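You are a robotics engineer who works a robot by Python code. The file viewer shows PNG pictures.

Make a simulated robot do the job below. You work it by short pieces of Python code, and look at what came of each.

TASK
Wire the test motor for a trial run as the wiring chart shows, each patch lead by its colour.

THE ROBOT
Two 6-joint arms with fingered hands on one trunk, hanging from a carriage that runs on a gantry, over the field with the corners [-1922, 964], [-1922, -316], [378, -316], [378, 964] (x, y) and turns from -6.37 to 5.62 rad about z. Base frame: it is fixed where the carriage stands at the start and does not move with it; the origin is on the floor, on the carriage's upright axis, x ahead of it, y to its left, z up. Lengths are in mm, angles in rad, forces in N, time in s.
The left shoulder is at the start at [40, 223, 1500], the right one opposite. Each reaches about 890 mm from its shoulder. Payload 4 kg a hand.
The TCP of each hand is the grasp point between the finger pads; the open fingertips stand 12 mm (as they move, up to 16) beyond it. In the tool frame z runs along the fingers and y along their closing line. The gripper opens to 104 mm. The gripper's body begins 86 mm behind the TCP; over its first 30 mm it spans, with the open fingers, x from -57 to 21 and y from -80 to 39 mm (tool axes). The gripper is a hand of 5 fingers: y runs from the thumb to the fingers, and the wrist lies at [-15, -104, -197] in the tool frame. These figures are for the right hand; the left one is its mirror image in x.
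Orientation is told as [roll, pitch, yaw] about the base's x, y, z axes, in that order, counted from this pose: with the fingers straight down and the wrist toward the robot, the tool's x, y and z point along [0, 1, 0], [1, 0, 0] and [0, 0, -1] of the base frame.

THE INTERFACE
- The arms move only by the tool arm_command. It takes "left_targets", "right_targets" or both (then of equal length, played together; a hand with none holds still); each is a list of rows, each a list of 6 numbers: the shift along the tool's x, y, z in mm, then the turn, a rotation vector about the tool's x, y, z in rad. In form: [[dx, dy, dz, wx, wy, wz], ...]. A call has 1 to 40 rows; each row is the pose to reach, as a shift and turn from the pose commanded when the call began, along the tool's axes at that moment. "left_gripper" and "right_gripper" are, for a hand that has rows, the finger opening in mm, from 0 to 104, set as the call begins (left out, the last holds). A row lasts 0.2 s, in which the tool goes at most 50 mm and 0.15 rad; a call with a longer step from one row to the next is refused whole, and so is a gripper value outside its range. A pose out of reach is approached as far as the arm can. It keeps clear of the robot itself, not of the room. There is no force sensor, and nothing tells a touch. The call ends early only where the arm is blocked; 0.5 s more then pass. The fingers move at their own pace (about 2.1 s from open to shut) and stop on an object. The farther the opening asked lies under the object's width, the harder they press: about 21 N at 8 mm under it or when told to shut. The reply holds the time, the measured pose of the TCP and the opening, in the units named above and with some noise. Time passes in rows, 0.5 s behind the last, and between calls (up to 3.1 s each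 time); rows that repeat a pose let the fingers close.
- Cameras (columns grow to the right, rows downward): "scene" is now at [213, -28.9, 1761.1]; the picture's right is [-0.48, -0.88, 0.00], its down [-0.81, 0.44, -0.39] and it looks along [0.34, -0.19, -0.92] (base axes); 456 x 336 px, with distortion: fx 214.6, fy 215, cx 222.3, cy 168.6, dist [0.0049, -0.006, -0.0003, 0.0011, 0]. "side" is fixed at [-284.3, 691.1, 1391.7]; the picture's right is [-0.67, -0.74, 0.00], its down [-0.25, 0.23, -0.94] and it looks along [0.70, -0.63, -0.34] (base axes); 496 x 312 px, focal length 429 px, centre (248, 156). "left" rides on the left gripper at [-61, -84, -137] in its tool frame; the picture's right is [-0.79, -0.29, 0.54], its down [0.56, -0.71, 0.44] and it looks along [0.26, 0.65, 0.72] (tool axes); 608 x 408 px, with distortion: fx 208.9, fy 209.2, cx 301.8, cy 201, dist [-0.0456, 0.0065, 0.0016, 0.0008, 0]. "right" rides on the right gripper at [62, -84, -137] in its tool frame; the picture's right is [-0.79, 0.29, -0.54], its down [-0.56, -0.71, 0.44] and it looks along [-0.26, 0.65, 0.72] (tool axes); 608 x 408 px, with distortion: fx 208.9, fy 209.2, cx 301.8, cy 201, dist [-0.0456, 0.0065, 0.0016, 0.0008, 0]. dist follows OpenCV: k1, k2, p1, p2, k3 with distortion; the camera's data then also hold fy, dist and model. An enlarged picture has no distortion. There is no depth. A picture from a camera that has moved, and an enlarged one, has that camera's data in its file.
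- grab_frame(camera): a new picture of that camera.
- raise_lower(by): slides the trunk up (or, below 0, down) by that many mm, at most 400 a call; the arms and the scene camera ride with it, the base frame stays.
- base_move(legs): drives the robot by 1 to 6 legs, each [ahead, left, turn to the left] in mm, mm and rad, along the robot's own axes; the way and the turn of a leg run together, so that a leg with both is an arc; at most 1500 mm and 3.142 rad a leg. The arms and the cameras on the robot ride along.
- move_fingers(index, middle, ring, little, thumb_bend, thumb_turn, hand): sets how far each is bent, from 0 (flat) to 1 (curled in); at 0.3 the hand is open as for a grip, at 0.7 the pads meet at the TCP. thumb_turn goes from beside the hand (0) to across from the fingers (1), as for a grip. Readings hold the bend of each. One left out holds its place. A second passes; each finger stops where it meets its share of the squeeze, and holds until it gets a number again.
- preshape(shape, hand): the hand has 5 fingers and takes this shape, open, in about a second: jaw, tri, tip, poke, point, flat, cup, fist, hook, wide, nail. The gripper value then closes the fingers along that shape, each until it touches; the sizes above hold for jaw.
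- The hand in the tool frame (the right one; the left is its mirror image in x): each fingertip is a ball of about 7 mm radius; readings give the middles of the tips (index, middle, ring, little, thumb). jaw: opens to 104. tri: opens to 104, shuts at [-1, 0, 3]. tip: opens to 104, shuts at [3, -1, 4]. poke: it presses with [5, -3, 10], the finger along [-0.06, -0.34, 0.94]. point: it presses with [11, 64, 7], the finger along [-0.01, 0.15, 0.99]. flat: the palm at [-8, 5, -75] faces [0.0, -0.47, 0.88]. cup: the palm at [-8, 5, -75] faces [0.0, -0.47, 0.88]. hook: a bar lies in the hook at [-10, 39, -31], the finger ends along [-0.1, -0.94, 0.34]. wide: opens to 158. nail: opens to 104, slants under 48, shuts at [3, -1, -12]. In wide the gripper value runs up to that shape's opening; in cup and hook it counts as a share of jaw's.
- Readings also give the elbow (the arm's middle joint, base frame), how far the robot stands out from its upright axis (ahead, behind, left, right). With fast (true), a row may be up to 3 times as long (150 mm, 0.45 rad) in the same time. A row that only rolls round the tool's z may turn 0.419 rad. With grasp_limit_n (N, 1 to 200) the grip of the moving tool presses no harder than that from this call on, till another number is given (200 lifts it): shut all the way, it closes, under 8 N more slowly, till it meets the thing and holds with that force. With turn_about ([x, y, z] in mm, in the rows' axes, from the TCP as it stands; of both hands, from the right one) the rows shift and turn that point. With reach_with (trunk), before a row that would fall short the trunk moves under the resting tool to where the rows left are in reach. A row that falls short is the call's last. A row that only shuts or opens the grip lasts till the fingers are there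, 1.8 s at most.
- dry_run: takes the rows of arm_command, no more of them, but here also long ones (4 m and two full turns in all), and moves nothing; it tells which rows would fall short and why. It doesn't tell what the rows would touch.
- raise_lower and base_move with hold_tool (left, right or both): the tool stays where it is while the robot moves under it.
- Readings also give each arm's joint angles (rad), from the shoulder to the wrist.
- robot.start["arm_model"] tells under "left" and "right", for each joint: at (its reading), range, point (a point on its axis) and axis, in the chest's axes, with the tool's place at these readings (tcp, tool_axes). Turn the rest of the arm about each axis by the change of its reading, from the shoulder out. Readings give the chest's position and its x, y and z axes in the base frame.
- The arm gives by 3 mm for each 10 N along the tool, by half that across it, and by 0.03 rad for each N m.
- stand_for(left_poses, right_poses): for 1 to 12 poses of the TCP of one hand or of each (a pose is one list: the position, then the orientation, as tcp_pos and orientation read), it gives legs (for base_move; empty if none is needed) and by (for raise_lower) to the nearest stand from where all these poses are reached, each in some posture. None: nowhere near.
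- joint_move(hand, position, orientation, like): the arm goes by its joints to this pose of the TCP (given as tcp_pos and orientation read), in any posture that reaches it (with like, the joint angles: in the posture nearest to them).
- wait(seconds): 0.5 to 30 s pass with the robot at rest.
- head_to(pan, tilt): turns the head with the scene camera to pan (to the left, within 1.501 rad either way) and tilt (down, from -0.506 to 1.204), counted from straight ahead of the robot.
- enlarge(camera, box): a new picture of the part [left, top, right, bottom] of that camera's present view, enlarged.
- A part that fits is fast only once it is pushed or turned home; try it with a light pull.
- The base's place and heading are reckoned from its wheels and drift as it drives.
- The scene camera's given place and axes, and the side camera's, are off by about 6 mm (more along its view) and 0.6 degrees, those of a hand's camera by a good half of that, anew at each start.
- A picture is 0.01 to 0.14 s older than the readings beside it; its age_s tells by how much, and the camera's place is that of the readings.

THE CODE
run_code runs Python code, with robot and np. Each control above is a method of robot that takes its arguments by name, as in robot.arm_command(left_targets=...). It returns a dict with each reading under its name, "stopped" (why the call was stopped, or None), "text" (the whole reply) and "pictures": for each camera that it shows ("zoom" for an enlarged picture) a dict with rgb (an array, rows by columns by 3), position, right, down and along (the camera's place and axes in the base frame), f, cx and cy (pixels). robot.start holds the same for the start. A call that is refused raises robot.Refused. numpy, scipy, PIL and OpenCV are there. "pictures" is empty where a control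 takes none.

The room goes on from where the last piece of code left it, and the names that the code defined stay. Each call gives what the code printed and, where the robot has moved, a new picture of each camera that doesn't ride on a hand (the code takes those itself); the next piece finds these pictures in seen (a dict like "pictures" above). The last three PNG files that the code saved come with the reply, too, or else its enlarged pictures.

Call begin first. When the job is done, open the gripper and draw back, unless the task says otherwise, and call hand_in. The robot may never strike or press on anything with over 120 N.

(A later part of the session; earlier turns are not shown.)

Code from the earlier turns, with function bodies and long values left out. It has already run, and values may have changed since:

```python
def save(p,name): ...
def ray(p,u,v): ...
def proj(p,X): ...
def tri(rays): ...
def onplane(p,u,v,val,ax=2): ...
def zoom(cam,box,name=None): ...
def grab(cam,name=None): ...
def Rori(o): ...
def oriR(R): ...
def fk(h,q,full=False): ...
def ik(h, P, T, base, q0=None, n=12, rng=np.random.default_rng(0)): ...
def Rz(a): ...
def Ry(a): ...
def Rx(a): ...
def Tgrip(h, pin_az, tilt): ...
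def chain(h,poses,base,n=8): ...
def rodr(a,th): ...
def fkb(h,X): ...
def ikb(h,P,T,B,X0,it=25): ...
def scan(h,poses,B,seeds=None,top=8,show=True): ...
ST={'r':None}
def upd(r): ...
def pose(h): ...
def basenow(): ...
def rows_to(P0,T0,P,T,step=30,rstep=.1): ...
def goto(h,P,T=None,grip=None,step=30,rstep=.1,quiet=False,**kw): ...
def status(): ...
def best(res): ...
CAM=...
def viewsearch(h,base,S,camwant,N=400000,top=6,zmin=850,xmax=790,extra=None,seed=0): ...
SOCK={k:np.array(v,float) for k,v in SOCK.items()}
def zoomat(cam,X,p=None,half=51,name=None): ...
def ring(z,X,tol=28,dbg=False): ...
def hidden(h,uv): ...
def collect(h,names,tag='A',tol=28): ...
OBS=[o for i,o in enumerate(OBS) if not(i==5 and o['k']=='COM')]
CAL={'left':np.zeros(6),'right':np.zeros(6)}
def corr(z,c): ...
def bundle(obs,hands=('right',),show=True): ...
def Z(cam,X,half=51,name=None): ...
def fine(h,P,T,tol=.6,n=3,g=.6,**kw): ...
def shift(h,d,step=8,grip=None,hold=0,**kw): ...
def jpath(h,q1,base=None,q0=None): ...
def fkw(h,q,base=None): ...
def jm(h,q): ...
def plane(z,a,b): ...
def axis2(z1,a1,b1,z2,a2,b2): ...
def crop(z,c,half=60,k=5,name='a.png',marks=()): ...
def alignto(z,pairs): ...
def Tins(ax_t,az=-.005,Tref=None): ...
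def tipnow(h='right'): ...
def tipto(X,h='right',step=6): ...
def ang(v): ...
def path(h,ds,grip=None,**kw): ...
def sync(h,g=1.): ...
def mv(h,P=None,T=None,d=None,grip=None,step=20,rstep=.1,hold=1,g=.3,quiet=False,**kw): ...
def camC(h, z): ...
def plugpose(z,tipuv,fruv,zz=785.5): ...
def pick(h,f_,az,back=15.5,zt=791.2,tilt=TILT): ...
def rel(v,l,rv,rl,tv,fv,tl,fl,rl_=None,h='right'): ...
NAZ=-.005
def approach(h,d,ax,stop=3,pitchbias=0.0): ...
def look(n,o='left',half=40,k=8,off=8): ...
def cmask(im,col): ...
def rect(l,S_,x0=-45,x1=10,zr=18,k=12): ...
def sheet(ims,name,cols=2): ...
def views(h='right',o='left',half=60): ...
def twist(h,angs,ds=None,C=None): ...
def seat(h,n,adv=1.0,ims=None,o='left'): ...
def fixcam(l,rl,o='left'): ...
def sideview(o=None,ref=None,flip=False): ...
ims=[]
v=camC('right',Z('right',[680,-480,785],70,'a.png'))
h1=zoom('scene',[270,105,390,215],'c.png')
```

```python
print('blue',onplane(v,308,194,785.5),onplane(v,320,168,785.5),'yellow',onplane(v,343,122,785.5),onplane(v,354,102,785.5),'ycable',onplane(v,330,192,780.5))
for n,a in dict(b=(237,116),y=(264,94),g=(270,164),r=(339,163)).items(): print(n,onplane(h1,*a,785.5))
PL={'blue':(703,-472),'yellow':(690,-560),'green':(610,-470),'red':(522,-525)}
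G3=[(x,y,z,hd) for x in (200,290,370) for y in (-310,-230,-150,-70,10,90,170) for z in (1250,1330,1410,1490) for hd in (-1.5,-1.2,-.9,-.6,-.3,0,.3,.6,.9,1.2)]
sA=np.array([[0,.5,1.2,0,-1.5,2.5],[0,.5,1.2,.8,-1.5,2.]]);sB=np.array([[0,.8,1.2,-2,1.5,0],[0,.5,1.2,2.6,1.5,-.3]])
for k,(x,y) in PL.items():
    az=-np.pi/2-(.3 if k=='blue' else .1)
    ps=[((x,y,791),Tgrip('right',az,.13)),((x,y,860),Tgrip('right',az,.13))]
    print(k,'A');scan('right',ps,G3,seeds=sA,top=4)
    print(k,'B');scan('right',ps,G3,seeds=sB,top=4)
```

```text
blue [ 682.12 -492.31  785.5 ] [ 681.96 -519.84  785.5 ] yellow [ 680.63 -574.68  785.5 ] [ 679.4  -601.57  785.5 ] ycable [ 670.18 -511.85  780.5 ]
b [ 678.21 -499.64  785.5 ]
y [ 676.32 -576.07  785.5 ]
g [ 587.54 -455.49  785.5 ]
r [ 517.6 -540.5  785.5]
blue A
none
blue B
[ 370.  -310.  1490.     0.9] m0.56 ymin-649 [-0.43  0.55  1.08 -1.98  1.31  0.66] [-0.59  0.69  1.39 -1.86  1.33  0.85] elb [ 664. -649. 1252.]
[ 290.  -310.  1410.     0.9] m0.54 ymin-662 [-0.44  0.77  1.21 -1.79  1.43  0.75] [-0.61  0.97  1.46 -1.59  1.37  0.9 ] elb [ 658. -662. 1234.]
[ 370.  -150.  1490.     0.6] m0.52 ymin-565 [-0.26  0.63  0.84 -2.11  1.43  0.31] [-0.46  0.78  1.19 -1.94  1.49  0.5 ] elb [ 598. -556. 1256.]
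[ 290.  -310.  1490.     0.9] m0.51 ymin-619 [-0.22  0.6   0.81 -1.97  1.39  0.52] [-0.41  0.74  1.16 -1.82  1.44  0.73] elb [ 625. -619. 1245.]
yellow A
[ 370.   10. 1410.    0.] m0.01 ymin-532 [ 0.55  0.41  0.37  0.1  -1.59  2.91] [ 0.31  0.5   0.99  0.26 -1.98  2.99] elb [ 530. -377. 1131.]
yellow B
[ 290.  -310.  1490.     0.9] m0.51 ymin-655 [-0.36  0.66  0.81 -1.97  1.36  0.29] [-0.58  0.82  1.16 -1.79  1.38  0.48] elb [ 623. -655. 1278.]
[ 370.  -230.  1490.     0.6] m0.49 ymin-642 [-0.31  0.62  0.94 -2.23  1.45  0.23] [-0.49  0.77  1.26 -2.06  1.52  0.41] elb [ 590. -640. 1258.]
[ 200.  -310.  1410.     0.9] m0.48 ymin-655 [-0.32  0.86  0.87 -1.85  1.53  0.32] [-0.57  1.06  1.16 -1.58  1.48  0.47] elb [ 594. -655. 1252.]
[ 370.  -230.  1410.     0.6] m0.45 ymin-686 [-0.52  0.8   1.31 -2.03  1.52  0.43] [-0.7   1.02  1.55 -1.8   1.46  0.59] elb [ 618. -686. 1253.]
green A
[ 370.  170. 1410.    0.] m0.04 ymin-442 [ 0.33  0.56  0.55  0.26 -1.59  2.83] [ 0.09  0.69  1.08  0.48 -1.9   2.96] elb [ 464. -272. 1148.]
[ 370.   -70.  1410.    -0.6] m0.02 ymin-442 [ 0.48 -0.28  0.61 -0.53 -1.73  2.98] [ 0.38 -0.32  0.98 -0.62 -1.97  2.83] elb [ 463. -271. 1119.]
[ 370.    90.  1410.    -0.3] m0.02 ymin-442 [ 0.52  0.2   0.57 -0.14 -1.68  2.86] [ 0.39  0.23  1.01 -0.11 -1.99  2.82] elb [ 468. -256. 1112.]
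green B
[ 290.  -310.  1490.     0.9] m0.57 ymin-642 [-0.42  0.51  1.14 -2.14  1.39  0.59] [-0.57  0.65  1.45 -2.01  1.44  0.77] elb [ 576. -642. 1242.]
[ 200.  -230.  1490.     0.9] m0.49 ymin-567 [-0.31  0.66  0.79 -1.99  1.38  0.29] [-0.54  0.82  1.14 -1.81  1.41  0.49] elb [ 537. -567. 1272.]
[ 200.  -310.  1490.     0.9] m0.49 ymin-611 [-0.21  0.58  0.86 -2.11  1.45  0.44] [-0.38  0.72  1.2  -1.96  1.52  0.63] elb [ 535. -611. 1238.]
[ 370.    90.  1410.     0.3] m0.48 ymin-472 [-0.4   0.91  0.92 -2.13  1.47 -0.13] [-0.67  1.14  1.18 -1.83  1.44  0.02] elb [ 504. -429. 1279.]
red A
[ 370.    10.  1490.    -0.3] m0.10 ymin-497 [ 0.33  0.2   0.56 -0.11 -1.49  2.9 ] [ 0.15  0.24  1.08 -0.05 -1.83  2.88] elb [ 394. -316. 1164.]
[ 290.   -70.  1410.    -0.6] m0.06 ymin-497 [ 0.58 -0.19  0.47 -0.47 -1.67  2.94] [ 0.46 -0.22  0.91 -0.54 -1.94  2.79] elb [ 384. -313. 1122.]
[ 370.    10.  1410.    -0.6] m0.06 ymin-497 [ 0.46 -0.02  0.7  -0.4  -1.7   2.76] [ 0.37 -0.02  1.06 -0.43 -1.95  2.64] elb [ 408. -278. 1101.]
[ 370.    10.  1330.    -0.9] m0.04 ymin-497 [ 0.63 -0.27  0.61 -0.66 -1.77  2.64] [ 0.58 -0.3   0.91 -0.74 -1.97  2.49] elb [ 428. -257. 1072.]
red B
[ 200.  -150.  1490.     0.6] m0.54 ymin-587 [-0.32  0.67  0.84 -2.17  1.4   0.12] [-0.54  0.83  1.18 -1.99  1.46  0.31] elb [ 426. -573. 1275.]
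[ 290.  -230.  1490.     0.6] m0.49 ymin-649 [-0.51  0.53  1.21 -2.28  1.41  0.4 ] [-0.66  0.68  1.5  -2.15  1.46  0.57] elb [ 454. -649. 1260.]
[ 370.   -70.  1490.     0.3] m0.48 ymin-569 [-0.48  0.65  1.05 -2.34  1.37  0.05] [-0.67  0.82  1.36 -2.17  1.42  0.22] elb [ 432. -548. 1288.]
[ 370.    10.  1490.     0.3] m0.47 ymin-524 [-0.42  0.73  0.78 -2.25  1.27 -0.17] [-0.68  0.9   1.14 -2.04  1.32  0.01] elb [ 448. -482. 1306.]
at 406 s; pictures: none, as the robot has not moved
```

```python
JOBS={'blue':((682,-492),-np.pi/2,-529),'yellow':((680,-575),-np.pi/2,-469),'green':((590,-455),-np.pi/2,-216),'red':((518,-535),-np.pi/2,-409)}
G4=[(x,y,z,hd) for x in (250,310,370) for y in (-310,-250,-190,-130,-70,-10,50,110,170,230) for z in (1300,1360,1420,1480) for hd in (0,.2,.4,.6,.8,1.0,1.2)]
RES={}
for k,((x,y),az,ys) in JOBS.items():
    Tg=Tgrip('right',az,.13);Ti=Tgrip('right',0,.15)
    ps=[((x,y,791),Tg),((x,y,860),Tg),(((x+750)/2,(y+ys)/2,870),Tgrip('right',az/2,.14)),((766,ys,836),Ti),((823,ys,835),Ti),((823,ys,835),Rx(.12)@Ti),((823,ys,835),Rx(-.12)@Ti)]
    r_=scan('right',ps,G4,seeds=sB[:1],top=6,show=False);print(k)
    for b,m,xs in r_: print(b,round(m,2),xs[0],xs[3],xs[4])
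```

```text
blue
[ 250. -250. 1420.    1.] 0.24 [-0.63  0.86  1.1  -1.73  1.35  0.4 ] [-0.85  1.07  1.58 -2.54  1.27 -0.25] [-0.74  1.08  1.41 -2.48  1.24 -0.4 ]
[ 250.  -250.  1480.     1.2] 0.21 [-0.63  0.7   0.76 -1.62  1.2   0.16] [-0.89  0.87  1.34 -2.58  1.07 -0.24] [-0.8   0.91  1.15 -2.48  1.02 -0.4 ]
[ 250.   110.  1300.     0.4] 0.21 [ 0.13  1.05  0.51 -2.38  1.7  -0.45] [-0.7   1.46  1.12 -2.18  0.84 -1.12] [-0.17  1.21  0.91 -2.46  1.02 -1.46]
[ 250.  -310.  1480.     1.2] 0.2 [-0.57  0.7   0.86 -1.71  1.24  0.32] [-0.78  0.84  1.4  -2.62  1.23 -0.24] [-0.69  0.89  1.23 -2.54  1.18 -0.37]
[ 250.   -70.  1420.     0.8] 0.19 [-0.48  0.9   0.72 -1.82  1.39 -0.06] [-0.91  1.16  1.31 -2.48  0.93 -0.52] [-0.71  1.12  1.11 -2.44  0.95 -0.75]
[ 310.   110.  1360.     0.4] 0.17 [-0.06  0.99  0.54 -2.27  1.56 -0.42] [-0.73  1.31  1.16 -2.37  0.8  -1.01] [-0.36  1.17  0.97 -2.47  0.9  -1.31]
yellow
[ 250.  -250.  1480.     1.2] 0.15 [-0.65  0.68  0.51 -1.52  1.18 -0.11] [-0.78  0.84  1.4  -2.62  1.23 -0.24] [-0.69  0.89  1.23 -2.54  1.18 -0.37]
[ 250.  -310.  1480.     1.2] 0.12 [-0.65  0.7   0.71 -1.59  1.19  0.1 ] [-0.65  0.79  1.44 -2.68  1.39 -0.26] [-0.56  0.84  1.27 -2.62  1.33 -0.38]
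[ 310.  -310.  1480.     1.2] 0.07 [-0.79  0.65  0.93 -1.62  1.1   0.22] [-0.71  0.7   1.58 -2.78  1.46 -0.17] [-0.65  0.79  1.44 -2.68  1.39 -0.25]
[ 250.  -130.  1420.     0.8] 0.06 [-0.48  0.9   0.64 -1.81  1.38 -0.14] [-0.68  1.03  1.53 -2.65  1.31 -0.49] [-0.51  1.01  1.35 -2.64  1.3  -0.66]
[ 310.  -130.  1420.     0.8] 0.04 [-0.73  0.9   0.89 -1.7   1.26 -0.01] [-0.81  1.02  1.69 -2.71  1.34 -0.35] [-0.68  1.03  1.54 -2.65  1.31 -0.49]
[ 310. -130. 1480.    1.] 0.04 [-0.57  0.69  0.34 -1.63  1.16 -0.35] [-0.87  0.84  1.45 -2.75  1.13 -0.29] [-0.77  0.89  1.3  -2.66  1.09 -0.42]
green
[ 250.  -130.  1480.     1.2] 0.0 [-0.87  0.6   0.86 -1.55  1.03  0.07] [-0.47  0.71  1.44 -2.78  1.56 -0.3 ] [-0.38  0.76  1.27 -2.73  1.49 -0.41]
red
[ 250.  -310.  1480.     1.2] 0.03 [-0.87  0.51  1.22 -1.85  1.03  0.49] [-0.5   0.72  1.44 -2.76  1.53 -0.29] [-0.41  0.78  1.27 -2.71  1.46 -0.4 ]
at 406 s; pictures: none, as the robot has not moved
```

```python
G5=[(x,y,z,hd) for x in (100,175,250,310,370) for y in (-310,-230,-150,-70,10,90,170,250,330) for z in (1240,1300,1360,1420,1480) for hd in (-.2,0,.2,.4,.6,.8,1.0,1.2,1.4)]
Ti=Tgrip('right',0,.15)
for ys in (-529,-409,-216):
    ps=[((750,ys,860),Ti),((823,ys,835),Ti),((823,ys,835),Rx(.12)@Ti),((823,ys,835),Rx(-.12)@Ti)]
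    for nm,sd_ in (('B',np.array([[-.5,1,1.2,-2.4,1.2,-.4]])),('A',np.array([[.2,.3,1.3,-.4,-1.4,1.7]]))):
        print(ys,nm)
        for b,m,xs in scan('right',ps,G5,seeds=sd_,top=4,show=False): print('  ',b,round(m,2),xs[0],xs[1])
```

```text
-529 B
   [ 100.  -310.  1420.     1.2] 0.27 [-0.89  1.22  1.25 -2.17  1.09 -0.39] [-0.48  1.06  0.83 -2.32  1.12 -0.77]
   [ 175. -230. 1420.    1.] 0.24 [-0.9   1.23  1.46 -2.35  1.14 -0.32] [-0.56  1.07  1.12 -2.44  1.17 -0.67]
   [ 175. -310. 1360.    1.] 0.24 [-0.92  1.46  1.67 -2.18  1.26 -0.13] [-0.55  1.2   1.38 -2.37  1.39 -0.52]
   [ 175.  -230.  1480.     1.2] 0.23 [-0.93  0.99  1.22 -2.39  0.97 -0.35] [-0.62  0.92  0.8  -2.37  0.92 -0.71]
-529 A
   [ 310.    90.  1360.     0.2] 0.77 [-0.35  0.9   1.5   0.22 -1.23  2.02] [ 0.07  0.69  1.1   0.03 -1.16  1.76]
   [ 370.  170. 1300.    0.] 0.75 [-0.18  0.95  1.5   0.29 -1.24  1.75] [ 0.24  0.69  1.12  0.05 -1.19  1.5 ]
   [ 370.    10.  1420.     0.2] 0.71 [-0.44  0.66  1.61 -0.05 -1.27  2.1 ] [-0.13  0.54  1.29 -0.13 -1.2   1.93]
   [ 370.   90. 1360.    0.] 0.71 [-0.15  0.68  1.54  0.01 -1.3   1.75] [ 0.17  0.51  1.18 -0.14 -1.2   1.61]
-409 B
   [ 175.  -310.  1480.     1.4] 0.32 [-0.76  0.95  1.34 -2.39  1.27 -0.18] [-0.54  0.9   0.97 -2.4   1.19 -0.46]
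   [ 175.  -310.  1360.     1.2] 0.31 [-0.84  1.37  1.7  -2.14  1.4  -0.02] [-0.59  1.2   1.41 -2.27  1.45 -0.34]
   [ 100.  -310.  1360.     1.2] 0.3 [-0.71  1.34  1.46 -2.13  1.39 -0.28] [-0.35  1.13  1.11 -2.37  1.45 -0.62]
   [ 250.  -310.  1480.     1.4] 0.29 [-0.81  0.85  1.55 -2.51  1.38 -0.02] [-0.68  0.86  1.25 -2.47  1.27 -0.24]
-409 A
   [ 370.  250. 1360.    0.] 0.73 [-0.12  0.74  1.43  0.08 -1.21  1.73] [ 0.23  0.57  1.04 -0.09 -1.11  1.57]
   [ 370.  330. 1240.    0.] 0.73 [-0.28  1.21  1.53  0.53 -1.19  1.82] [ 0.29  0.81  1.14  0.17 -1.25  1.42]
   [ 310.    10.  1480.     0.4] 0.7 [-0.35  0.43  1.46 -0.23 -1.31  2.21] [-0.07  0.4   1.1  -0.26 -1.19  2.14]
   [ 370.    90.  1480.     0.2] 0.7 [-0.32  0.45  1.42 -0.25 -1.17  2.06] [-0.03  0.39  1.06 -0.31 -1.06  1.99]
-216 B
   [ 100.  -230.  1360.     1.4] 0.39 [-0.73  1.35  1.4  -2.    1.4  -0.18] [-0.4   1.15  1.05 -2.24  1.47 -0.51]
   [ 100.  -150.  1420.     1.4] 0.36 [-0.8   1.18  1.28 -2.12  1.25 -0.26] [-0.47  1.05  0.87 -2.27  1.25 -0.61]
   [ 175.  -230.  1360.     1.4] 0.33 [-0.79  1.34  1.65 -2.04  1.44  0.06] [-0.61  1.21  1.35 -2.15  1.47 -0.24]
   [ 175.  -230.  1420.     1.4] 0.3 [-0.57  1.03  1.5  -2.33  1.57 -0.11] [-0.4   0.98  1.17 -2.4   1.49 -0.37]
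-216 A
   [ 370.   330.  1420.     0.2] 0.71 [-0.45  0.68  1.6  -0.03 -1.25  2.1 ] [-0.12  0.55  1.28 -0.12 -1.18  1.93]
   [ 370.  330. 1420.    0.] 0.7 [-0.11  0.43  1.47 -0.24 -1.26  1.76] [ 0.16  0.34  1.1  -0.34 -1.13  1.72]
   [ 370.   250.  1480.     0.2] 0.69 [-0.31  0.37  1.45 -0.32 -1.22  2.05] [-0.03  0.33  1.11 -0.37 -1.12  2.  ]
   [ 310.   330.  1420.     0.2] 0.68 [-0.21  0.61  1.43 -0.06 -1.26  1.96] [ 0.11  0.5   1.03 -0.18 -1.13  1.84]
at 406 s; pictures: none, as the robot has not moved
```

```python
G6=[(x,y,z,hd) for x in (330,372) for y in range(-200,330,35) for z in (1340,1370,1400,1430,1460,1490,1520) for hd in np.arange(-.9,.35,.1)]
sA1=np.array([[.3,.4,.8,0,-1.6,2.7]])
for k,((x,y),az,ys) in JOBS.items():
    az+=.05;Tg=Tgrip('right',az,.13)
    ps=[((x,y,791),Tg),((x,y,815),Tg),((x,y+20,840),Tgrip('right',az+.7,.13))]
    print(k)
    for b,m,xs in scan('right',ps,G6,seeds=sA1,top=5,show=False): print('  ',b,round(m,2),*xs)
```

```text
blue
   [ 372.    80.  1400.    -0.1] 0.2 [ 0.51  0.33  0.55 -0.05 -1.65  2.8 ] [ 0.43  0.35  0.76 -0.02 -1.79  2.79] [ 0.1   0.31  1.3  -0.27 -1.72  2.26]
   [ 372.   185.  1340.     0.1] 0.2 [ 0.33  0.7   0.64  0.31 -1.69  2.7 ] [ 0.23  0.75  0.83  0.4  -1.8   2.75] [-0.27  0.88  1.48  0.4  -1.68  2.52]
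   [ 372.  115. 1400.   -0.] 0.19 [ 0.47  0.46  0.49  0.08 -1.59  2.77] [ 0.36  0.49  0.74  0.14 -1.74  2.79] [-0.01  0.49  1.33 -0.06 -1.7   2.35]
   [ 372.   150.  1370.     0.1] 0.18 [ 0.28  0.64  0.7   0.3  -1.69  2.77] [ 0.19  0.68  0.88  0.38 -1.8   2.82] [-0.22  0.75  1.46  0.26 -1.7   2.5 ]
   [ 372.    45.  1400.    -0.2] 0.18 [ 0.56  0.19  0.54 -0.18 -1.67  2.82] [ 0.49  0.2   0.73 -0.16 -1.8   2.8 ] [ 0.18  0.13  1.26 -0.47 -1.71  2.19]
yellow
   [ 372.    80.  1370.     0.1] 0.22 [ 0.33  0.64  0.59  0.27 -1.64  2.73] [ 0.23  0.69  0.81  0.36 -1.76  2.78] [-0.22  0.77  1.44  0.28 -1.67  2.49]
   [ 372.   115.  1340.     0.1] 0.19 [ 0.42  0.7   0.49  0.26 -1.62  2.65] [ 0.29  0.75  0.74  0.36 -1.76  2.7 ] [-0.27  0.9   1.44  0.42 -1.65  2.5 ]
   [ 372.   115.  1340.     0.2] 0.19 [ 0.15  0.82  0.69  0.52 -1.66  2.74] [ 0.03  0.88  0.88  0.64 -1.74  2.82] [-0.61  1.13  1.54  0.72 -1.47  2.76]
   [ 330.    45.  1370.     0.1] 0.18 [ 0.47  0.57  0.48  0.17 -1.64  2.76] [ 0.36  0.6   0.73  0.25 -1.78  2.79] [-0.06  0.64  1.37  0.13 -1.75  2.42]
   [ 330.    80.  1340.     0.2] 0.17 [ 0.27  0.74  0.66  0.41 -1.71  2.76] [ 0.17  0.8   0.85  0.51 -1.81  2.83] [-0.34  0.95  1.5   0.52 -1.67  2.64]
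green
   [ 372.  255. 1370.   -0.] 0.31 [ 0.27  0.68  0.61  0.28 -1.57  2.63] [ 0.16  0.74  0.82  0.37 -1.68  2.68] [-0.36  0.87  1.46  0.36 -1.53  2.47]
   [ 372.   185.  1400.    -0.2] 0.27 [ 0.43  0.4   0.61 -0.04 -1.6   2.67] [ 0.36  0.42  0.8  -0.   -1.73  2.67] [-0.01  0.43  1.36 -0.17 -1.63  2.19]
   [ 372.   150.  1430.    -0.2] 0.27 [ 0.4   0.34  0.59 -0.07 -1.56  2.73] [ 0.32  0.36  0.8  -0.03 -1.69  2.73] [-0.02  0.33  1.33 -0.26 -1.59  2.23]
   [ 372.   115.  1430.    -0.3] 0.26 [ 0.43  0.2   0.62 -0.2  -1.6   2.75] [ 0.37  0.22  0.8  -0.18 -1.72  2.72] [ 0.05  0.17  1.3  -0.45 -1.58  2.16]
   [ 372.  220. 1400.   -0.] 0.25 [ 0.21  0.62  0.67  0.27 -1.57  2.7 ] [ 0.11  0.67  0.87  0.35 -1.68  2.75] [-0.32  0.73  1.45  0.22 -1.55  2.47]
red
   [ 372.    45.  1430.    -0.5] 0.33 [ 0.43  0.11  0.64 -0.35 -1.56  2.65] [ 0.38  0.12  0.81 -0.34 -1.67  2.61] [ 0.05  0.08  1.31 -0.57 -1.49  2.01]
   [ 372.    10.  1430.    -0.6] 0.33 [ 0.44 -0.01  0.64 -0.47 -1.57  2.66] [ 0.39 -0.01  0.8  -0.47 -1.67  2.61] [ 0.07 -0.07  1.29 -0.73 -1.45  1.97]
   [ 372.   150.  1400.    -0.2] 0.33 [ 0.27  0.52  0.71  0.09 -1.57  2.62] [ 0.2   0.56  0.89  0.14 -1.68  2.63] [-0.2   0.61  1.44  0.03 -1.54  2.26]
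   [ 330.   150.  1400.    -0.1] 0.32 [ 0.3   0.57  0.62  0.15 -1.54  2.64] [ 0.2   0.61  0.83  0.22 -1.66  2.67] [-0.23  0.67  1.41  0.11 -1.54  2.35]
   [ 372.   115.  1400.    -0.4] 0.32 [ 0.46  0.3   0.62 -0.2  -1.57  2.58] [ 0.4   0.32  0.8  -0.17 -1.69  2.56] [ 0.04  0.32  1.35 -0.32 -1.55  2.03]
at 406 s; pictures: none, as the robot has not moved
```

```python
def drive(x,y,hd,z=None):
    bx,by,bh=ST['r']['robot x, y, heading'];dh=hd-bh
    if abs(dh)>.005: upd(robot.base_move(legs=[[0,0,float(dh)]]));bx,by,bh=ST['r']['robot x, y, heading']
    d=Rz(-bh)@np.array([x-bx,y-by,0]);upd(robot.base_move(legs=[[float(d[0]),float(d[1]),0]]))
    if z is not None and abs(z-basenow()[2])>4: upd(robot.raise_lower(by=float(z-basenow()[2])))
    upd(robot.wait(seconds=.5));sync('right');sync('left');status();print(ST['r']['robot x, y, heading'])
drive(370,255,0,1372)
p=grab('left','a.png');print(p['position'])
p=grab('right','b.png')
```

```text
base [ 364.3  252.2 1369.8   -0. ] out [466.0, 94.0, 288.0, 564.0] t 409.9
left [746.7, 167.6, 1031.2] [1.483, -0.05, -2.819] 0.0 [0.119, -0.201, 0.0, 1.407, -1.824, 1.861, 0.037] elb [478.3, 407.1, 1038.9]
right [739.0, -253.1, 961.1] [0.151, 0.003, -1.664] 29.7 [-0.11, 0.52, 0.0, 1.969, -0.147, -1.813, 1.744] elb [398.4, -143.7, 1072.2]
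[369.6, 249.8, -0.002]
[779.  327.4 976.7]
at 410 s; pictures: scene, side, a.png, b.png
```

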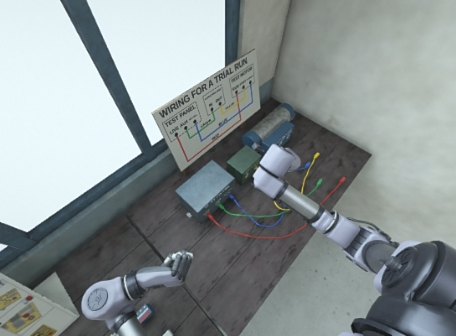

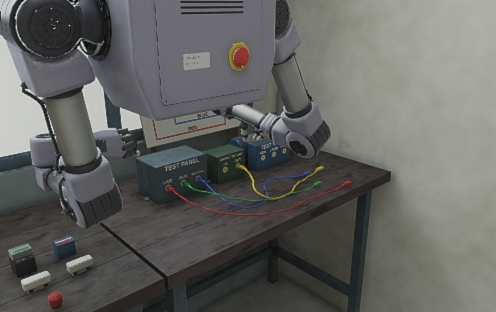

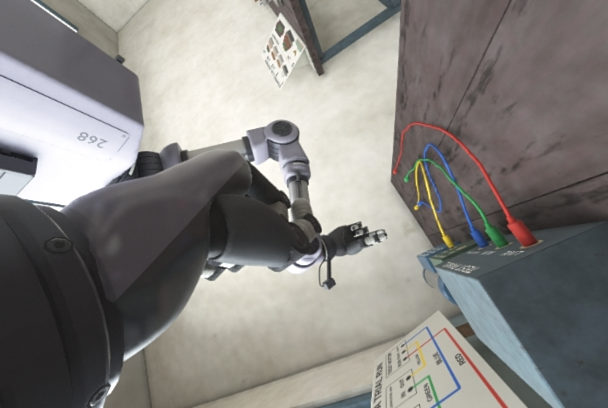

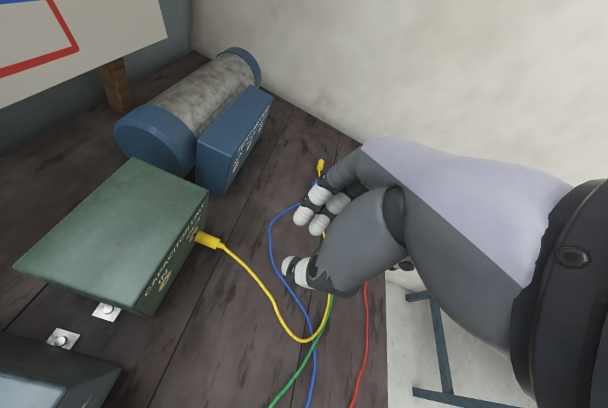

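```python
PL_,TL=pose('left')
for P_,T_ in [([660,200,1000],TL),([660,200,1000],Rz(.15)@TL),([670,190,990],Rz(.25)@TL),([670,170,990],Rz(.1)@TL)]:
    s=ik('left',P_,T_,basenow(),q0=ST['r']['left_joint angles'],n=1);print(P_,[(a[0],a[2][3].round()) for a in s],P_+T_@CAM['left'][0])
OLD={k:v.copy() for k,v in SOCK.items()}
def resurvey(poses,names,tag,tol=30):
    n0=len(OBS)
    for P_,T_ in poses:
        mv('right',P_,T_,step=25,quiet=True);upd(robot.wait(seconds=.5));p=camC('right',corr(grab('right'),CAL['right']))
        for k in names:
            uv=proj(p,SOCK[k])
            if not(25<uv[0]<583 and 25<uv[1]<383) or hidden('right',uv):continue
            z=camC('right',corr(zoomat('right',SOCK[k],p),CAL['right']));c=ring(z,SOCK[k],tol)
            if c: OBS.append(dict(k=k,tag=tag,ray=ray(z,*c[1])));print(k,c[2],c[3],end='; ')
        print()
    out={}
    for k in names:
        rs=[o['ray'] for o in OBS[n0:] if o['k']==k]
        if len(rs)>1: X,e=tri(rs);print(k,X,e,X-SOCK[k]);out[k]=X
    return out
out=resurvey([((700,-230,880),Tgrip('right',0,.15)),((730,-260,860),Tgrip('right',.6,.3)),((700,-250,870),Tgrip('right',1.0,.1)),((755,-215,850),Tgrip('right',0,.15))],['IN','RUN','START','COM'],'G')
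```

```text
[660, 200, 1000] [(array([-0.14, -0.14,  0.  ,  1.6 , -1.79,  1.89, -0.03]), array([ 388.,  427., 1028.]))] [692.3  360.33 947.11]
[660, 200, 1000] [(array([-0.24, -0.14,  0.  ,  1.69, -1.77,  1.76, -0.04]), array([ 355.,  426., 1032.]))] [667.97 363.36 947.11]
[670, 190, 990] [(array([-0.27, -0.18,  0.  ,  1.68, -1.8 ,  1.66, -0.08]), array([ 343.,  415., 1035.]))] [661.63 353.34 937.11]
[670, 170, 990] [(array([-0.17, -0.21,  0.  ,  1.59, -1.86,  1.79, -0.08]), array([ 376.,  403., 1033.]))] [686.13 332.75 937.11]
IN [ 837.35 -214.57  834.91] [21.86 21.89]; RUN [ 837.21 -402.11  835.58] [21.71 21.97]; START [ 836.45 -458.99  837.12] [21.59 21.89]; COM [ 836.12 -516.86  837.94] [21.47 21.85]; 
IN [ 837.35 -213.78  833.71] [21.74 22.01]; RUN [ 837.21 -402.13  833.01] [21.99 22.2 ]; 
IN [ 837.35 -215.6   833.17] [22.03 22.16]; 
IN [ 837.35 -212.87  836.39] [21.29 22.23]; RUN [ 837.21 -407.4   831.95] [22.54 23.98]; START [ 836.45 -467.04  832.73] [22.06 24.4 ]; COM [ 836.12 -530.64  832.13] [20.33 25.88]; 
IN [ 838.38 -215.08  832.44] [0.4, 1.0, 0.8, 0.1] [1.02 0.83 0.14]
RUN [ 836.33 -400.6   835.59] [1.0, 1.2, 0.2] [-0.88  8.08  4.29]
START [ 835.42 -456.24  838.27] [0.5, 0.5] [-1.03 12.07  6.18]
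COM [ 834.45 -511.08  840.36] [0.5, 0.5] [-1.67 18.14  8.23]
at 419 s; pictures: scene, side, 687_zoom.png, 688_zoom.png, 689_zoom.png
```

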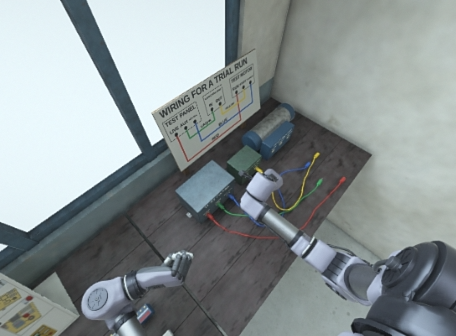

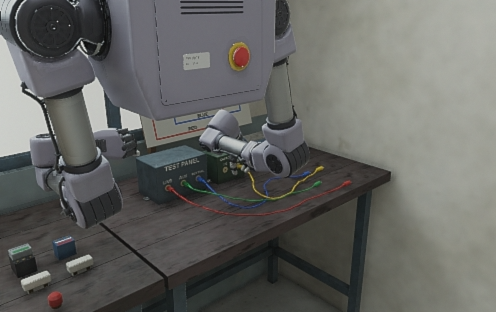

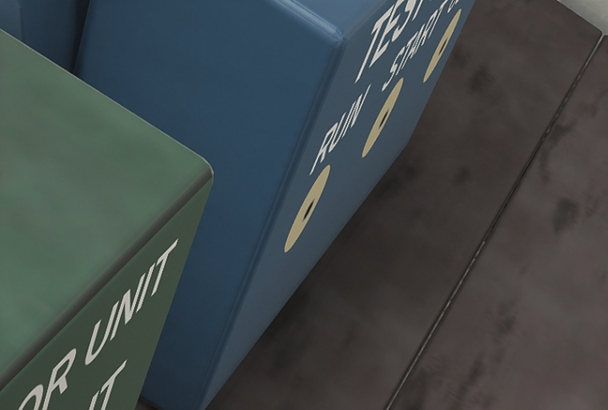

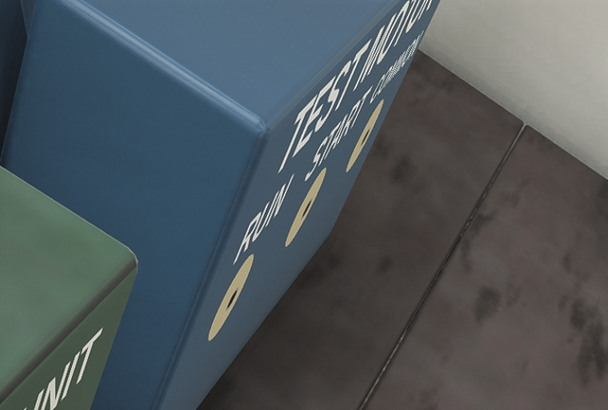

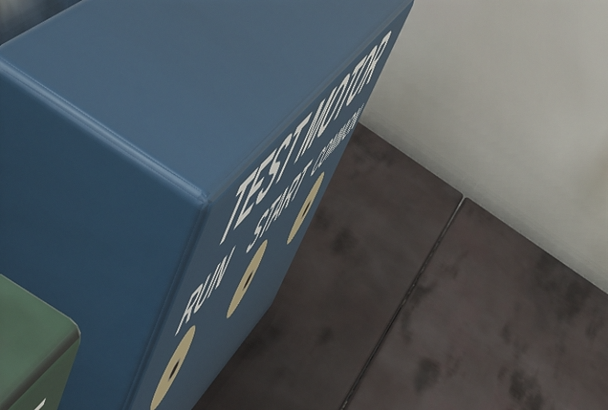

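```python
dS=out['IN']-SOCK['IN']
for k in SOCK: SOCK[k]=SOCK[k]+dS
SOCK['OUT']=SOCK['IN']+[-.25,-60,0]
mv('right',d=[0,0,25],step=15,quiet=True)
mv('left',[665,190,997],Rz(.05)@TL,step=20)
upd(robot.wait(seconds=.5))
S=SOCK['IN'].copy();l1=Z('left',S,51,'c.png');rl=ring(l1,S,45);print(rl);fixcam(l1,rl)
S=SOCK['OUT'].copy()
Ti=Tgrip('right',NAZ,.15)
mv('right',S+[-26,0,40],Ti,step=15,grip=28)
mv('right',S+[-22,0,2.6],step=6);ims=[sideview()]
v=camC('right',Z('right',S+[-22,0,0],60,'b.png'));print([proj(v,S-[x,0,0]) for x in (32,40)])
sheet(ims,'a.png',1)
```

```text
left at [665.7 189.8 997.5] err [ 0.7 -0.2  0.5] rot [ 3. -3. -0.] grip 0.0 q [-0.16 -0.16  0.    1.61 -1.81  1.84 -0.05]
(np.float64(0.5406224502459154), array([297.2 , 200.01]), array([ 838.38, -214.76,  832.87]), array([22.29, 23.12]))
align res [[0.0, -0.0]]
right at [ 811.6 -274.8  872.9] err [-0.53  0.28  0.46] rot [-4. -4. -0.] grip 29.7 q [ 0.09  0.38  0.    1.48 -0.27 -1.43  1.64]
right at [ 816.8 -274.1  835.1] err [0.67 0.98 0.06] rot [-1.  0.  1.] grip 29.7 q [ 0.11  0.34  0.    1.34 -0.32 -1.32  1.67]
[array([351.77, 232.59]), array([393.55, 254.01])]
at 426 s; pictures: scene, side, c.png, b.png, a.png
```

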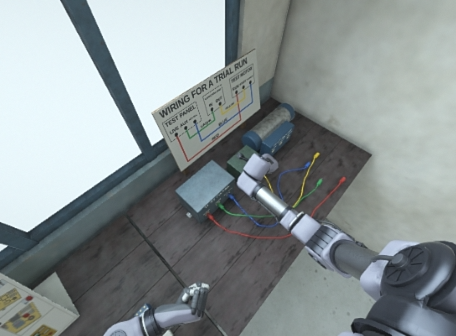

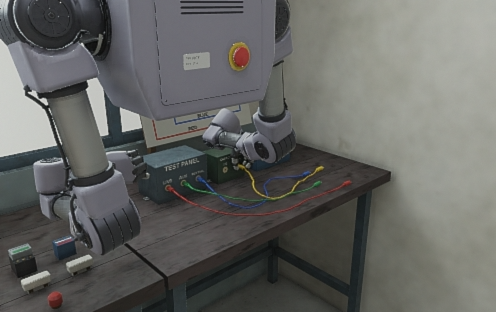

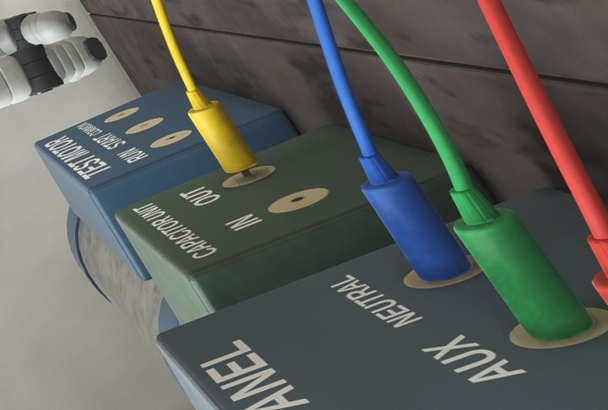

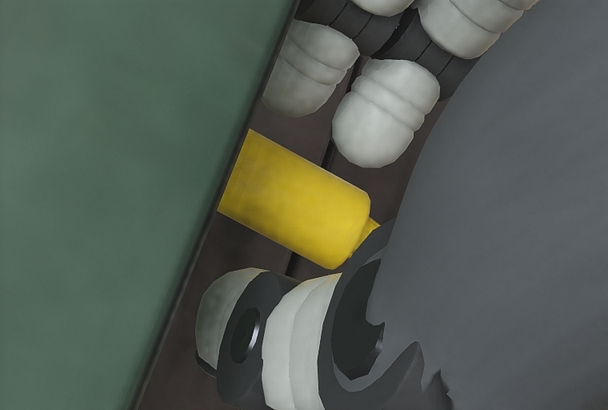

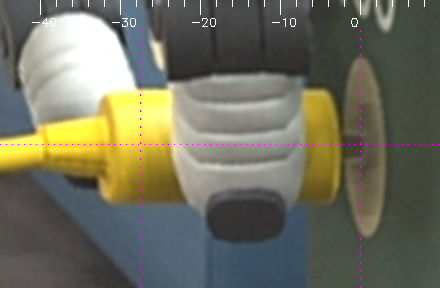

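```python
mv('right',d=[0,0,-.8],g=0,quiet=True)
mv('right',grip=2,hold=6,g=0);print(ST['r']['right_fingertips']);ims=[sideview()]
mv('right',d=[3.5,0,1.2],step=1,hold=1,g=0)
seat('right',5,adv=.9,ims=ims)
sheet(ims,'a.png')
```

```text
right at [ 816.9 -274.6  835.1] err [0.57 0.19 0.84] rot [-2. -2.  1.] grip 9.6 q [ 0.11  0.34  0.    1.34 -0.32 -1.32  1.67]
[[5.9, 11.2, 3.0], [-9.7, 11.7, 4.0], [-26.6, -5.1, -64.9], [-42.5, -7.1, -70.6], [-0.2, -10.4, 2.4]]
right at [ 818.5 -275.9  834.8] err [-1.33 -1.11 -0.66] rot [-1.  4. -0.] grip 9.5 q [ 0.12  0.34  0.    1.33 -0.32 -1.32  1.67]
err [-1.83  0.39  1.24] rot [-3.  5. -1.] grip 8.9
err [-2.63 -0.11  0.34] rot [ 0.  2. -3.] grip 8.9
err [-2.43 -0.21  0.84] rot [-2.  7.  2.] grip 8.9
err [-2.53 -0.11  0.34] rot [-7.  0.  1.] grip 8.9
err [-2.73 -0.81 -0.36] rot [-7.  3. -0.] grip 8.9
at 447 s; pictures: scene, side, a.png
```

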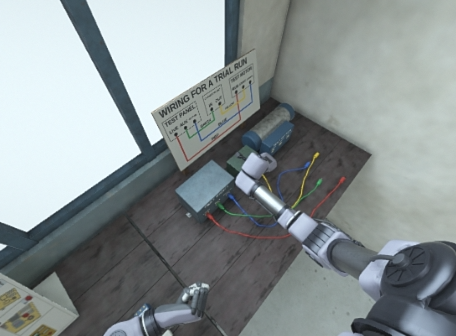

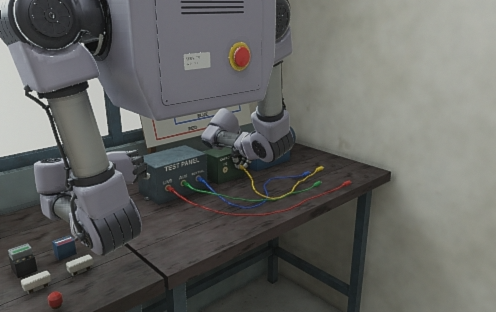

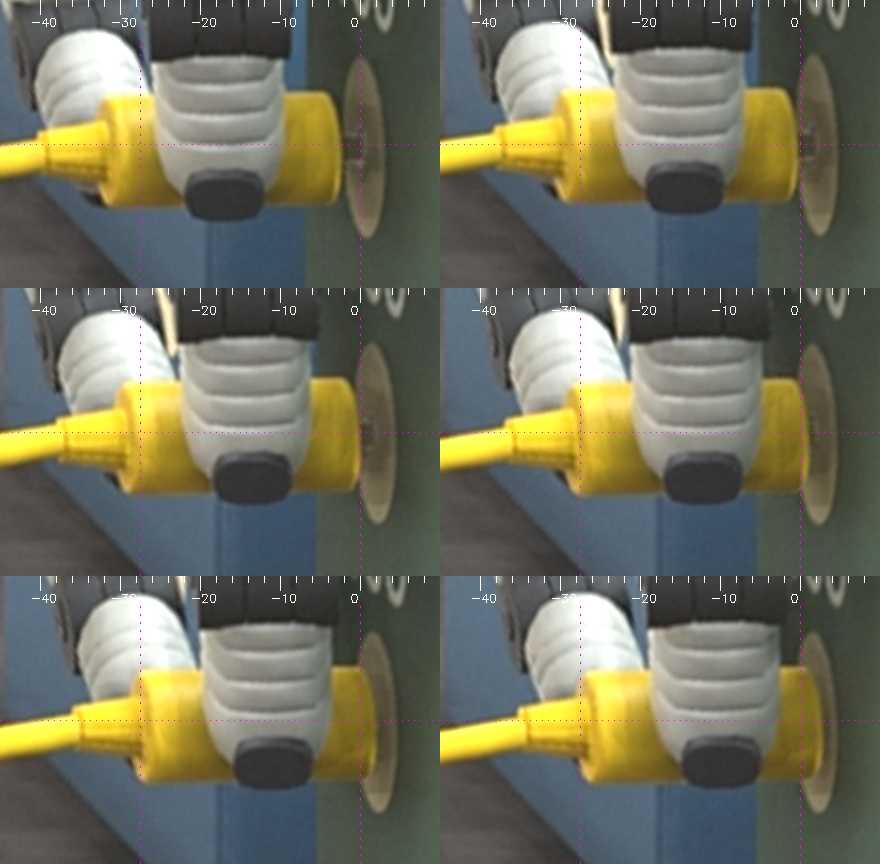

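```python
ims=[]
seat('right',3,adv=.6,ims=ims)
def letgo():
    mv('right',d=[-3,0,0],step=2,g=0,quiet=True)
    mv('right',grip=28,g=0,hold=6,quiet=True)
    mv('right',d=[-8,0,40],step=8)
letgo();ims.append(sideview());sheet(ims,'a.png')
mv('right',[700,-340,900],Tgrip('right',0,.13),step=20)
mv('right',[630,-400,860],Tgrip('right',-.8,.13),step=20)
p=camC('right',corr(grab('right','b.png'),CAL['right']));print(proj(p,[590,-455,785.5]))
v=camC('right',Z('right',[590,-455,785.5],90,'c.png'))
```

```text
err [-1.73 -0.21  1.04] rot [-5.  1.  3.] grip 8.9
err [-0.83 -1.11  2.64] rot [-7.  7.  4.] grip 9.0
err [-1.03 -1.31  2.94] rot [-4.  6.  1.] grip 9.2
right at [ 815.5 -273.7  875.4] err [ 0.37  1.09 -0.06] rot [-1. -1.  1.] grip 27.3 q [ 0.1   0.38  0.    1.48 -0.27 -1.44  1.63]
right at [ 700.3 -341.   901.2] err [ 0.3 -1.   1.2] rot [ 1. -3. -4.] grip 27.3 q [-0.37  0.81  0.    1.81  0.1  -1.42  1.92]
right at [ 630.6 -400.7  859.4] err [ 0.6 -0.7 -0.6] rot [-1. -1. -1.] grip 27.3 q [-0.22  0.77  0.    1.52  0.24 -1.7   2.41]
[285.05 214.1 ]
at 466 s; pictures: scene, side, a.png, b.png, c.png
```

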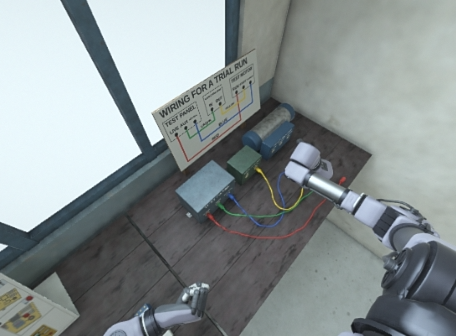

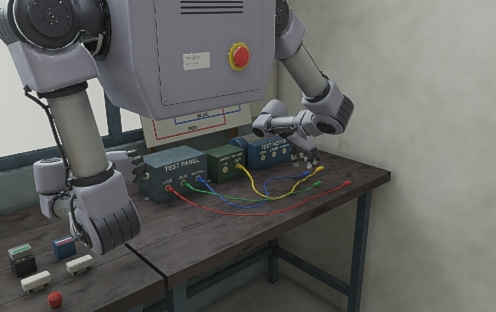

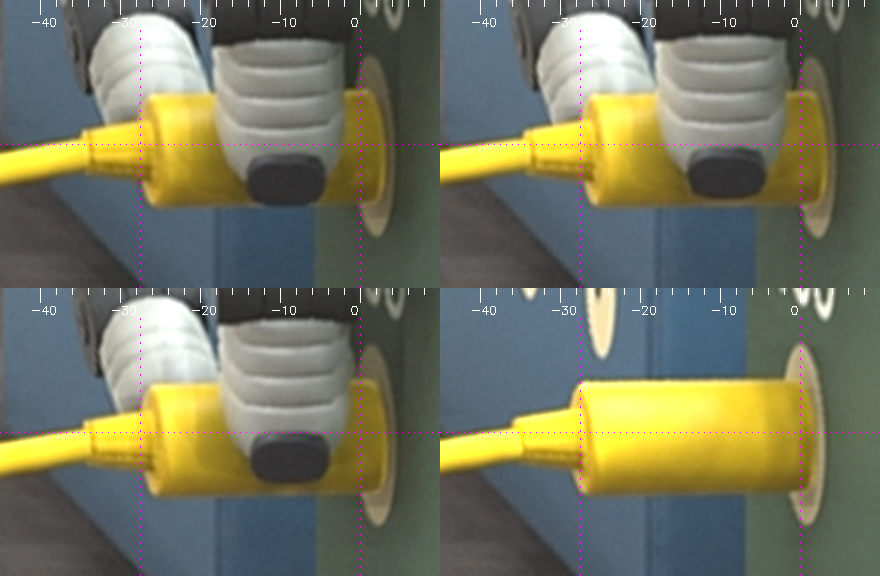

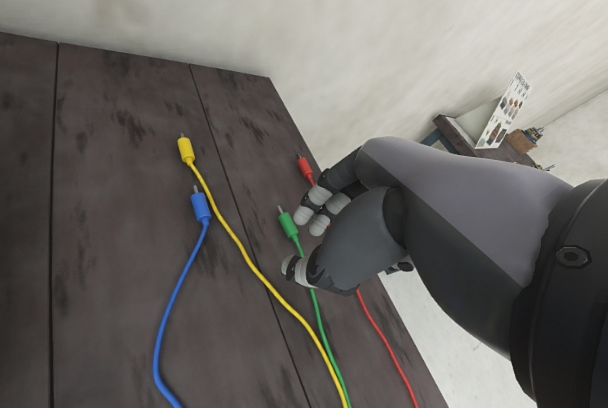

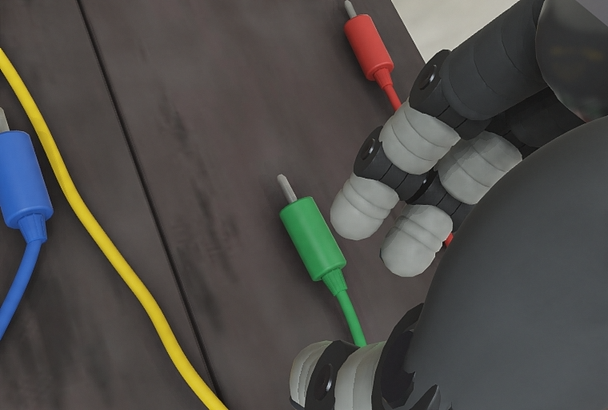

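```python
f_,az=plugpose(v,(280,176),(296,205));print(onplane(v,330,271,785.5))
a_=f_-onplane(v,330,271,785.5);az=np.arctan2(a_[1],a_[0]);print(az)
X=f_-17*np.array([np.cos(az),np.sin(az),0])
def chk(P,T):
    s=ik('right',P,T,basenow(),q0=ST['r']['right_joint angles'],n=1);print(np.round(P),[(a[0],round(a[1],2)) for a in s])
Tg=Tgrip('right',az,.13)
for dz in (5,15,30,45): chk(X+[0,0,dz],Tg)
```

```text
tip [ 594.39 -467.85  785.5 ] front [ 593.11 -454.8   785.5 ] len 13.112799150872155 az -1.472876008637428
[ 591.26 -426.64  785.5 ]
-1.5051581685214734
[ 592. -438.  790.] [(array([ 0.2 ,  0.67,  0.  ,  0.76,  0.3 , -1.64,  2.68]), 0.32)]
[ 592. -438.  800.] [(array([ 0.16,  0.68,  0.  ,  0.83,  0.33, -1.68,  2.7 ]), 0.3)]
[ 592. -438.  816.] [(array([ 0.12,  0.72,  0.  ,  0.93,  0.38, -1.74,  2.73]), 0.27)]
[ 592. -438.  830.] [(array([ 0.07,  0.75,  0.  ,  1.02,  0.42, -1.79,  2.75]), 0.22)]
at 466 s; pictures: none, as the robot has not moved
```

```python
mv('right',X+[0,0,40],Tg,grip=30,step=15)
mv('right',X+[0,0,25],Tg,step=8)
v1=camC('right',Z('right',X,60,'a.png'))
```

```text
right at [ 592.3 -438.3  825.5] err [ 0.31 -0.46  0.  ] rot [-1. -1. -2.] grip 28.4 q [ 0.09  0.74  0.    0.99  0.41 -1.77  2.75]
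right at [ 591.9 -437.6  810.4] err [-0.09  0.24 -0.1 ] rot [ 0. -1.  2.] grip 28.4 q [ 0.13  0.71  0.    0.91  0.36 -1.72  2.72]
at 469 s; pictures: scene, side, a.png
```

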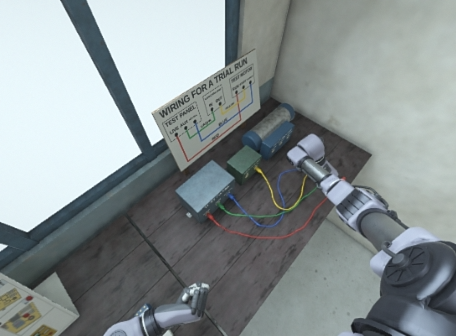

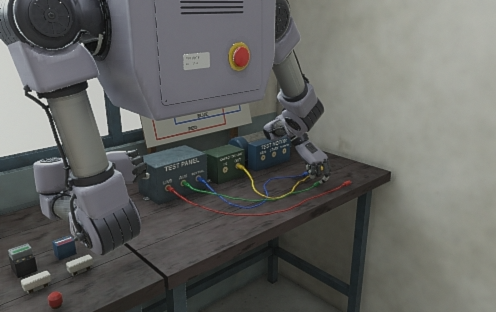

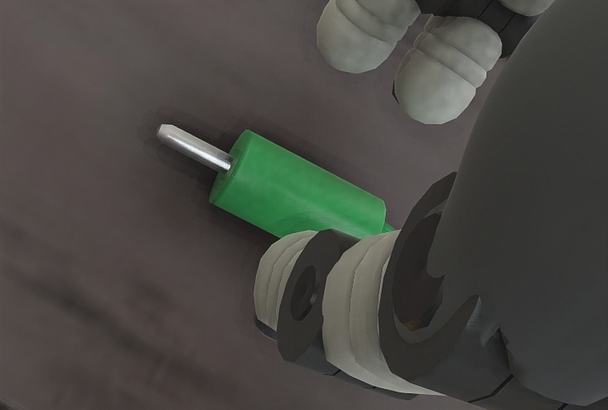

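```python
f_,az=plugpose(v1,(159,131),(228.5,167))
v2=pick('right',f_,az,back=16.5,tilt=.13,zt=790.8)
mv('right',[615,-410,850],Tgrip('right',-.8,.13),step=12,rstep=.08)
mv('right',[680,-330,900],Tgrip('right',-.1,.13),step=12,rstep=.08)
s1=zoom('side',[190,130,370,240],'a.png')
l=Z('left',[680,-300,830],90,'c.png')
```

```text
tip [ 594.75 -466.68  785.5 ] front [ 593.81 -452.99  785.5 ] len 13.724058471513198 az -1.502162759199759
right at [ 593.5 -435.7  800.1] err [ 0.82  0.83 -0.7 ] rot [ 0. -1. -1.] grip 28.4 q [ 0.16  0.69  0.    0.85  0.33 -1.69  2.7 ]
right at [ 592.6 -437.1  792.8] err [-0.08 -0.57  2.  ] rot [-1.  2. -2.] grip 28.8 q [ 0.2   0.66  0.    0.76  0.29 -1.64  2.68]
right at [ 592.2 -438.   794. ] err [-0.48 -1.47  3.2 ] rot [-3.  1. -2.] grip 9.3 q [ 0.2   0.66  0.    0.76  0.29 -1.64  2.68]
[[7.5, 12.4, 4.0], [-10.5, 11.7, 3.2], [-27.8, -5.6, -65.0], [-43.6, -7.8, -69.5], [-0.5, -10.5, 2.9]]
right at [ 592.  -435.9  816.3] err [-0.68  0.63  0.5 ] rot [-1. -3. -3.] grip 9.1 q [ 0.12  0.71  0.    0.93  0.37 -1.74  2.73]
right at [ 614.9 -409.4  851.4] err [-0.1  0.6  1.4] rot [-3.  4.  3.] grip 8.4 q [-0.26  0.78  0.    1.49  0.26 -1.64  2.42]
right at [ 679.6 -330.   899.4] err [-0.4  0.  -0.6] rot [-0. -1. -0.] grip 8.4 q [-0.41  0.79  0.    1.86  0.08 -1.49  2.01]
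at 479 s; pictures: scene, side, b.png, a.png, c.png
```

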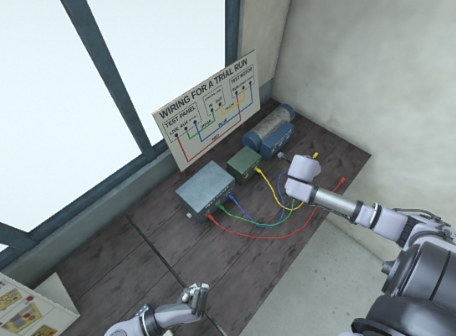

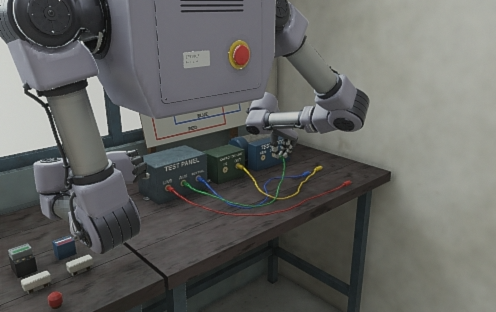

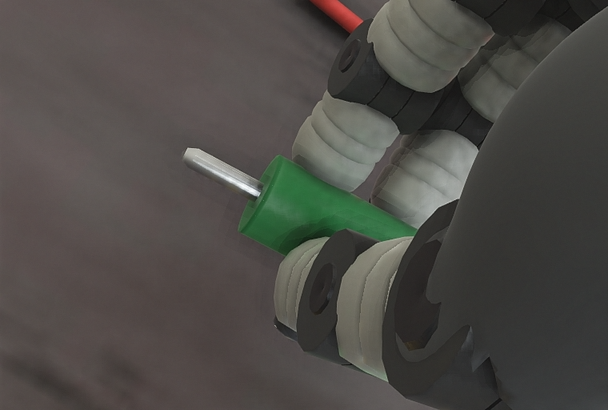

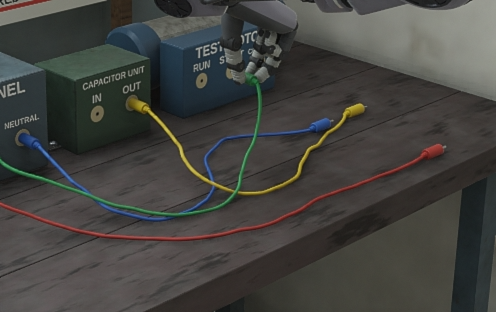

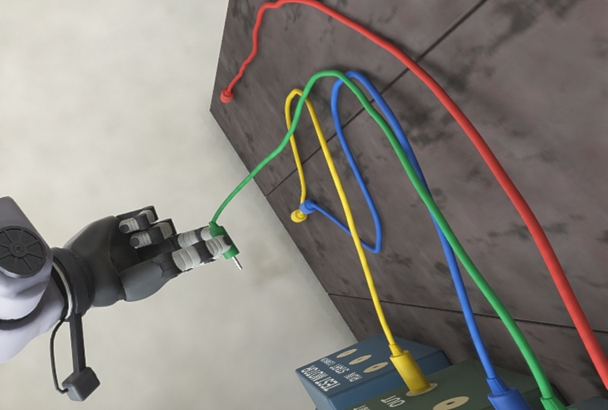

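```python
S=SOCK['IN'].copy();Ti=Tgrip('right',-.02,.13)
mv('right',[745,-220,885],Ti,step=12)
mv('right',S+[-72,0,5],Ti,step=10)
upd(robot.wait(seconds=.5))
v2,l1,rv,rl=views()
```

```text
right at [ 745.  -220.7  884.6] err [ 0.  -0.7 -0.4] rot [-1.  6. -0.] grip 8.8 q [-0.11  0.3   0.    1.77 -0.35 -1.59  1.66]
right at [ 765.9 -214.9  836.4] err [-0.48  0.18 -1.04] rot [-1.  6. -0.] grip 8.8 q [-0.04  0.24  0.    1.57 -0.41 -1.44  1.69]
own ring (np.float64(2.6114871286457615), array([148.24, 114.53]), array([ 838.38, -214.24,  834.91]), array([21.63, 22.21])) 
other ring (np.float64(1.2699698586306825), array([352.15, 278.94]), array([ 838.38, -213.98,  831.81]), array([22.13, 23.05])) pred [349.47 279.07] tip pred [397.24 256.86] [281.67 173.82]
at 484 s; pictures: scene, side, a.png, b.png, c.png
```

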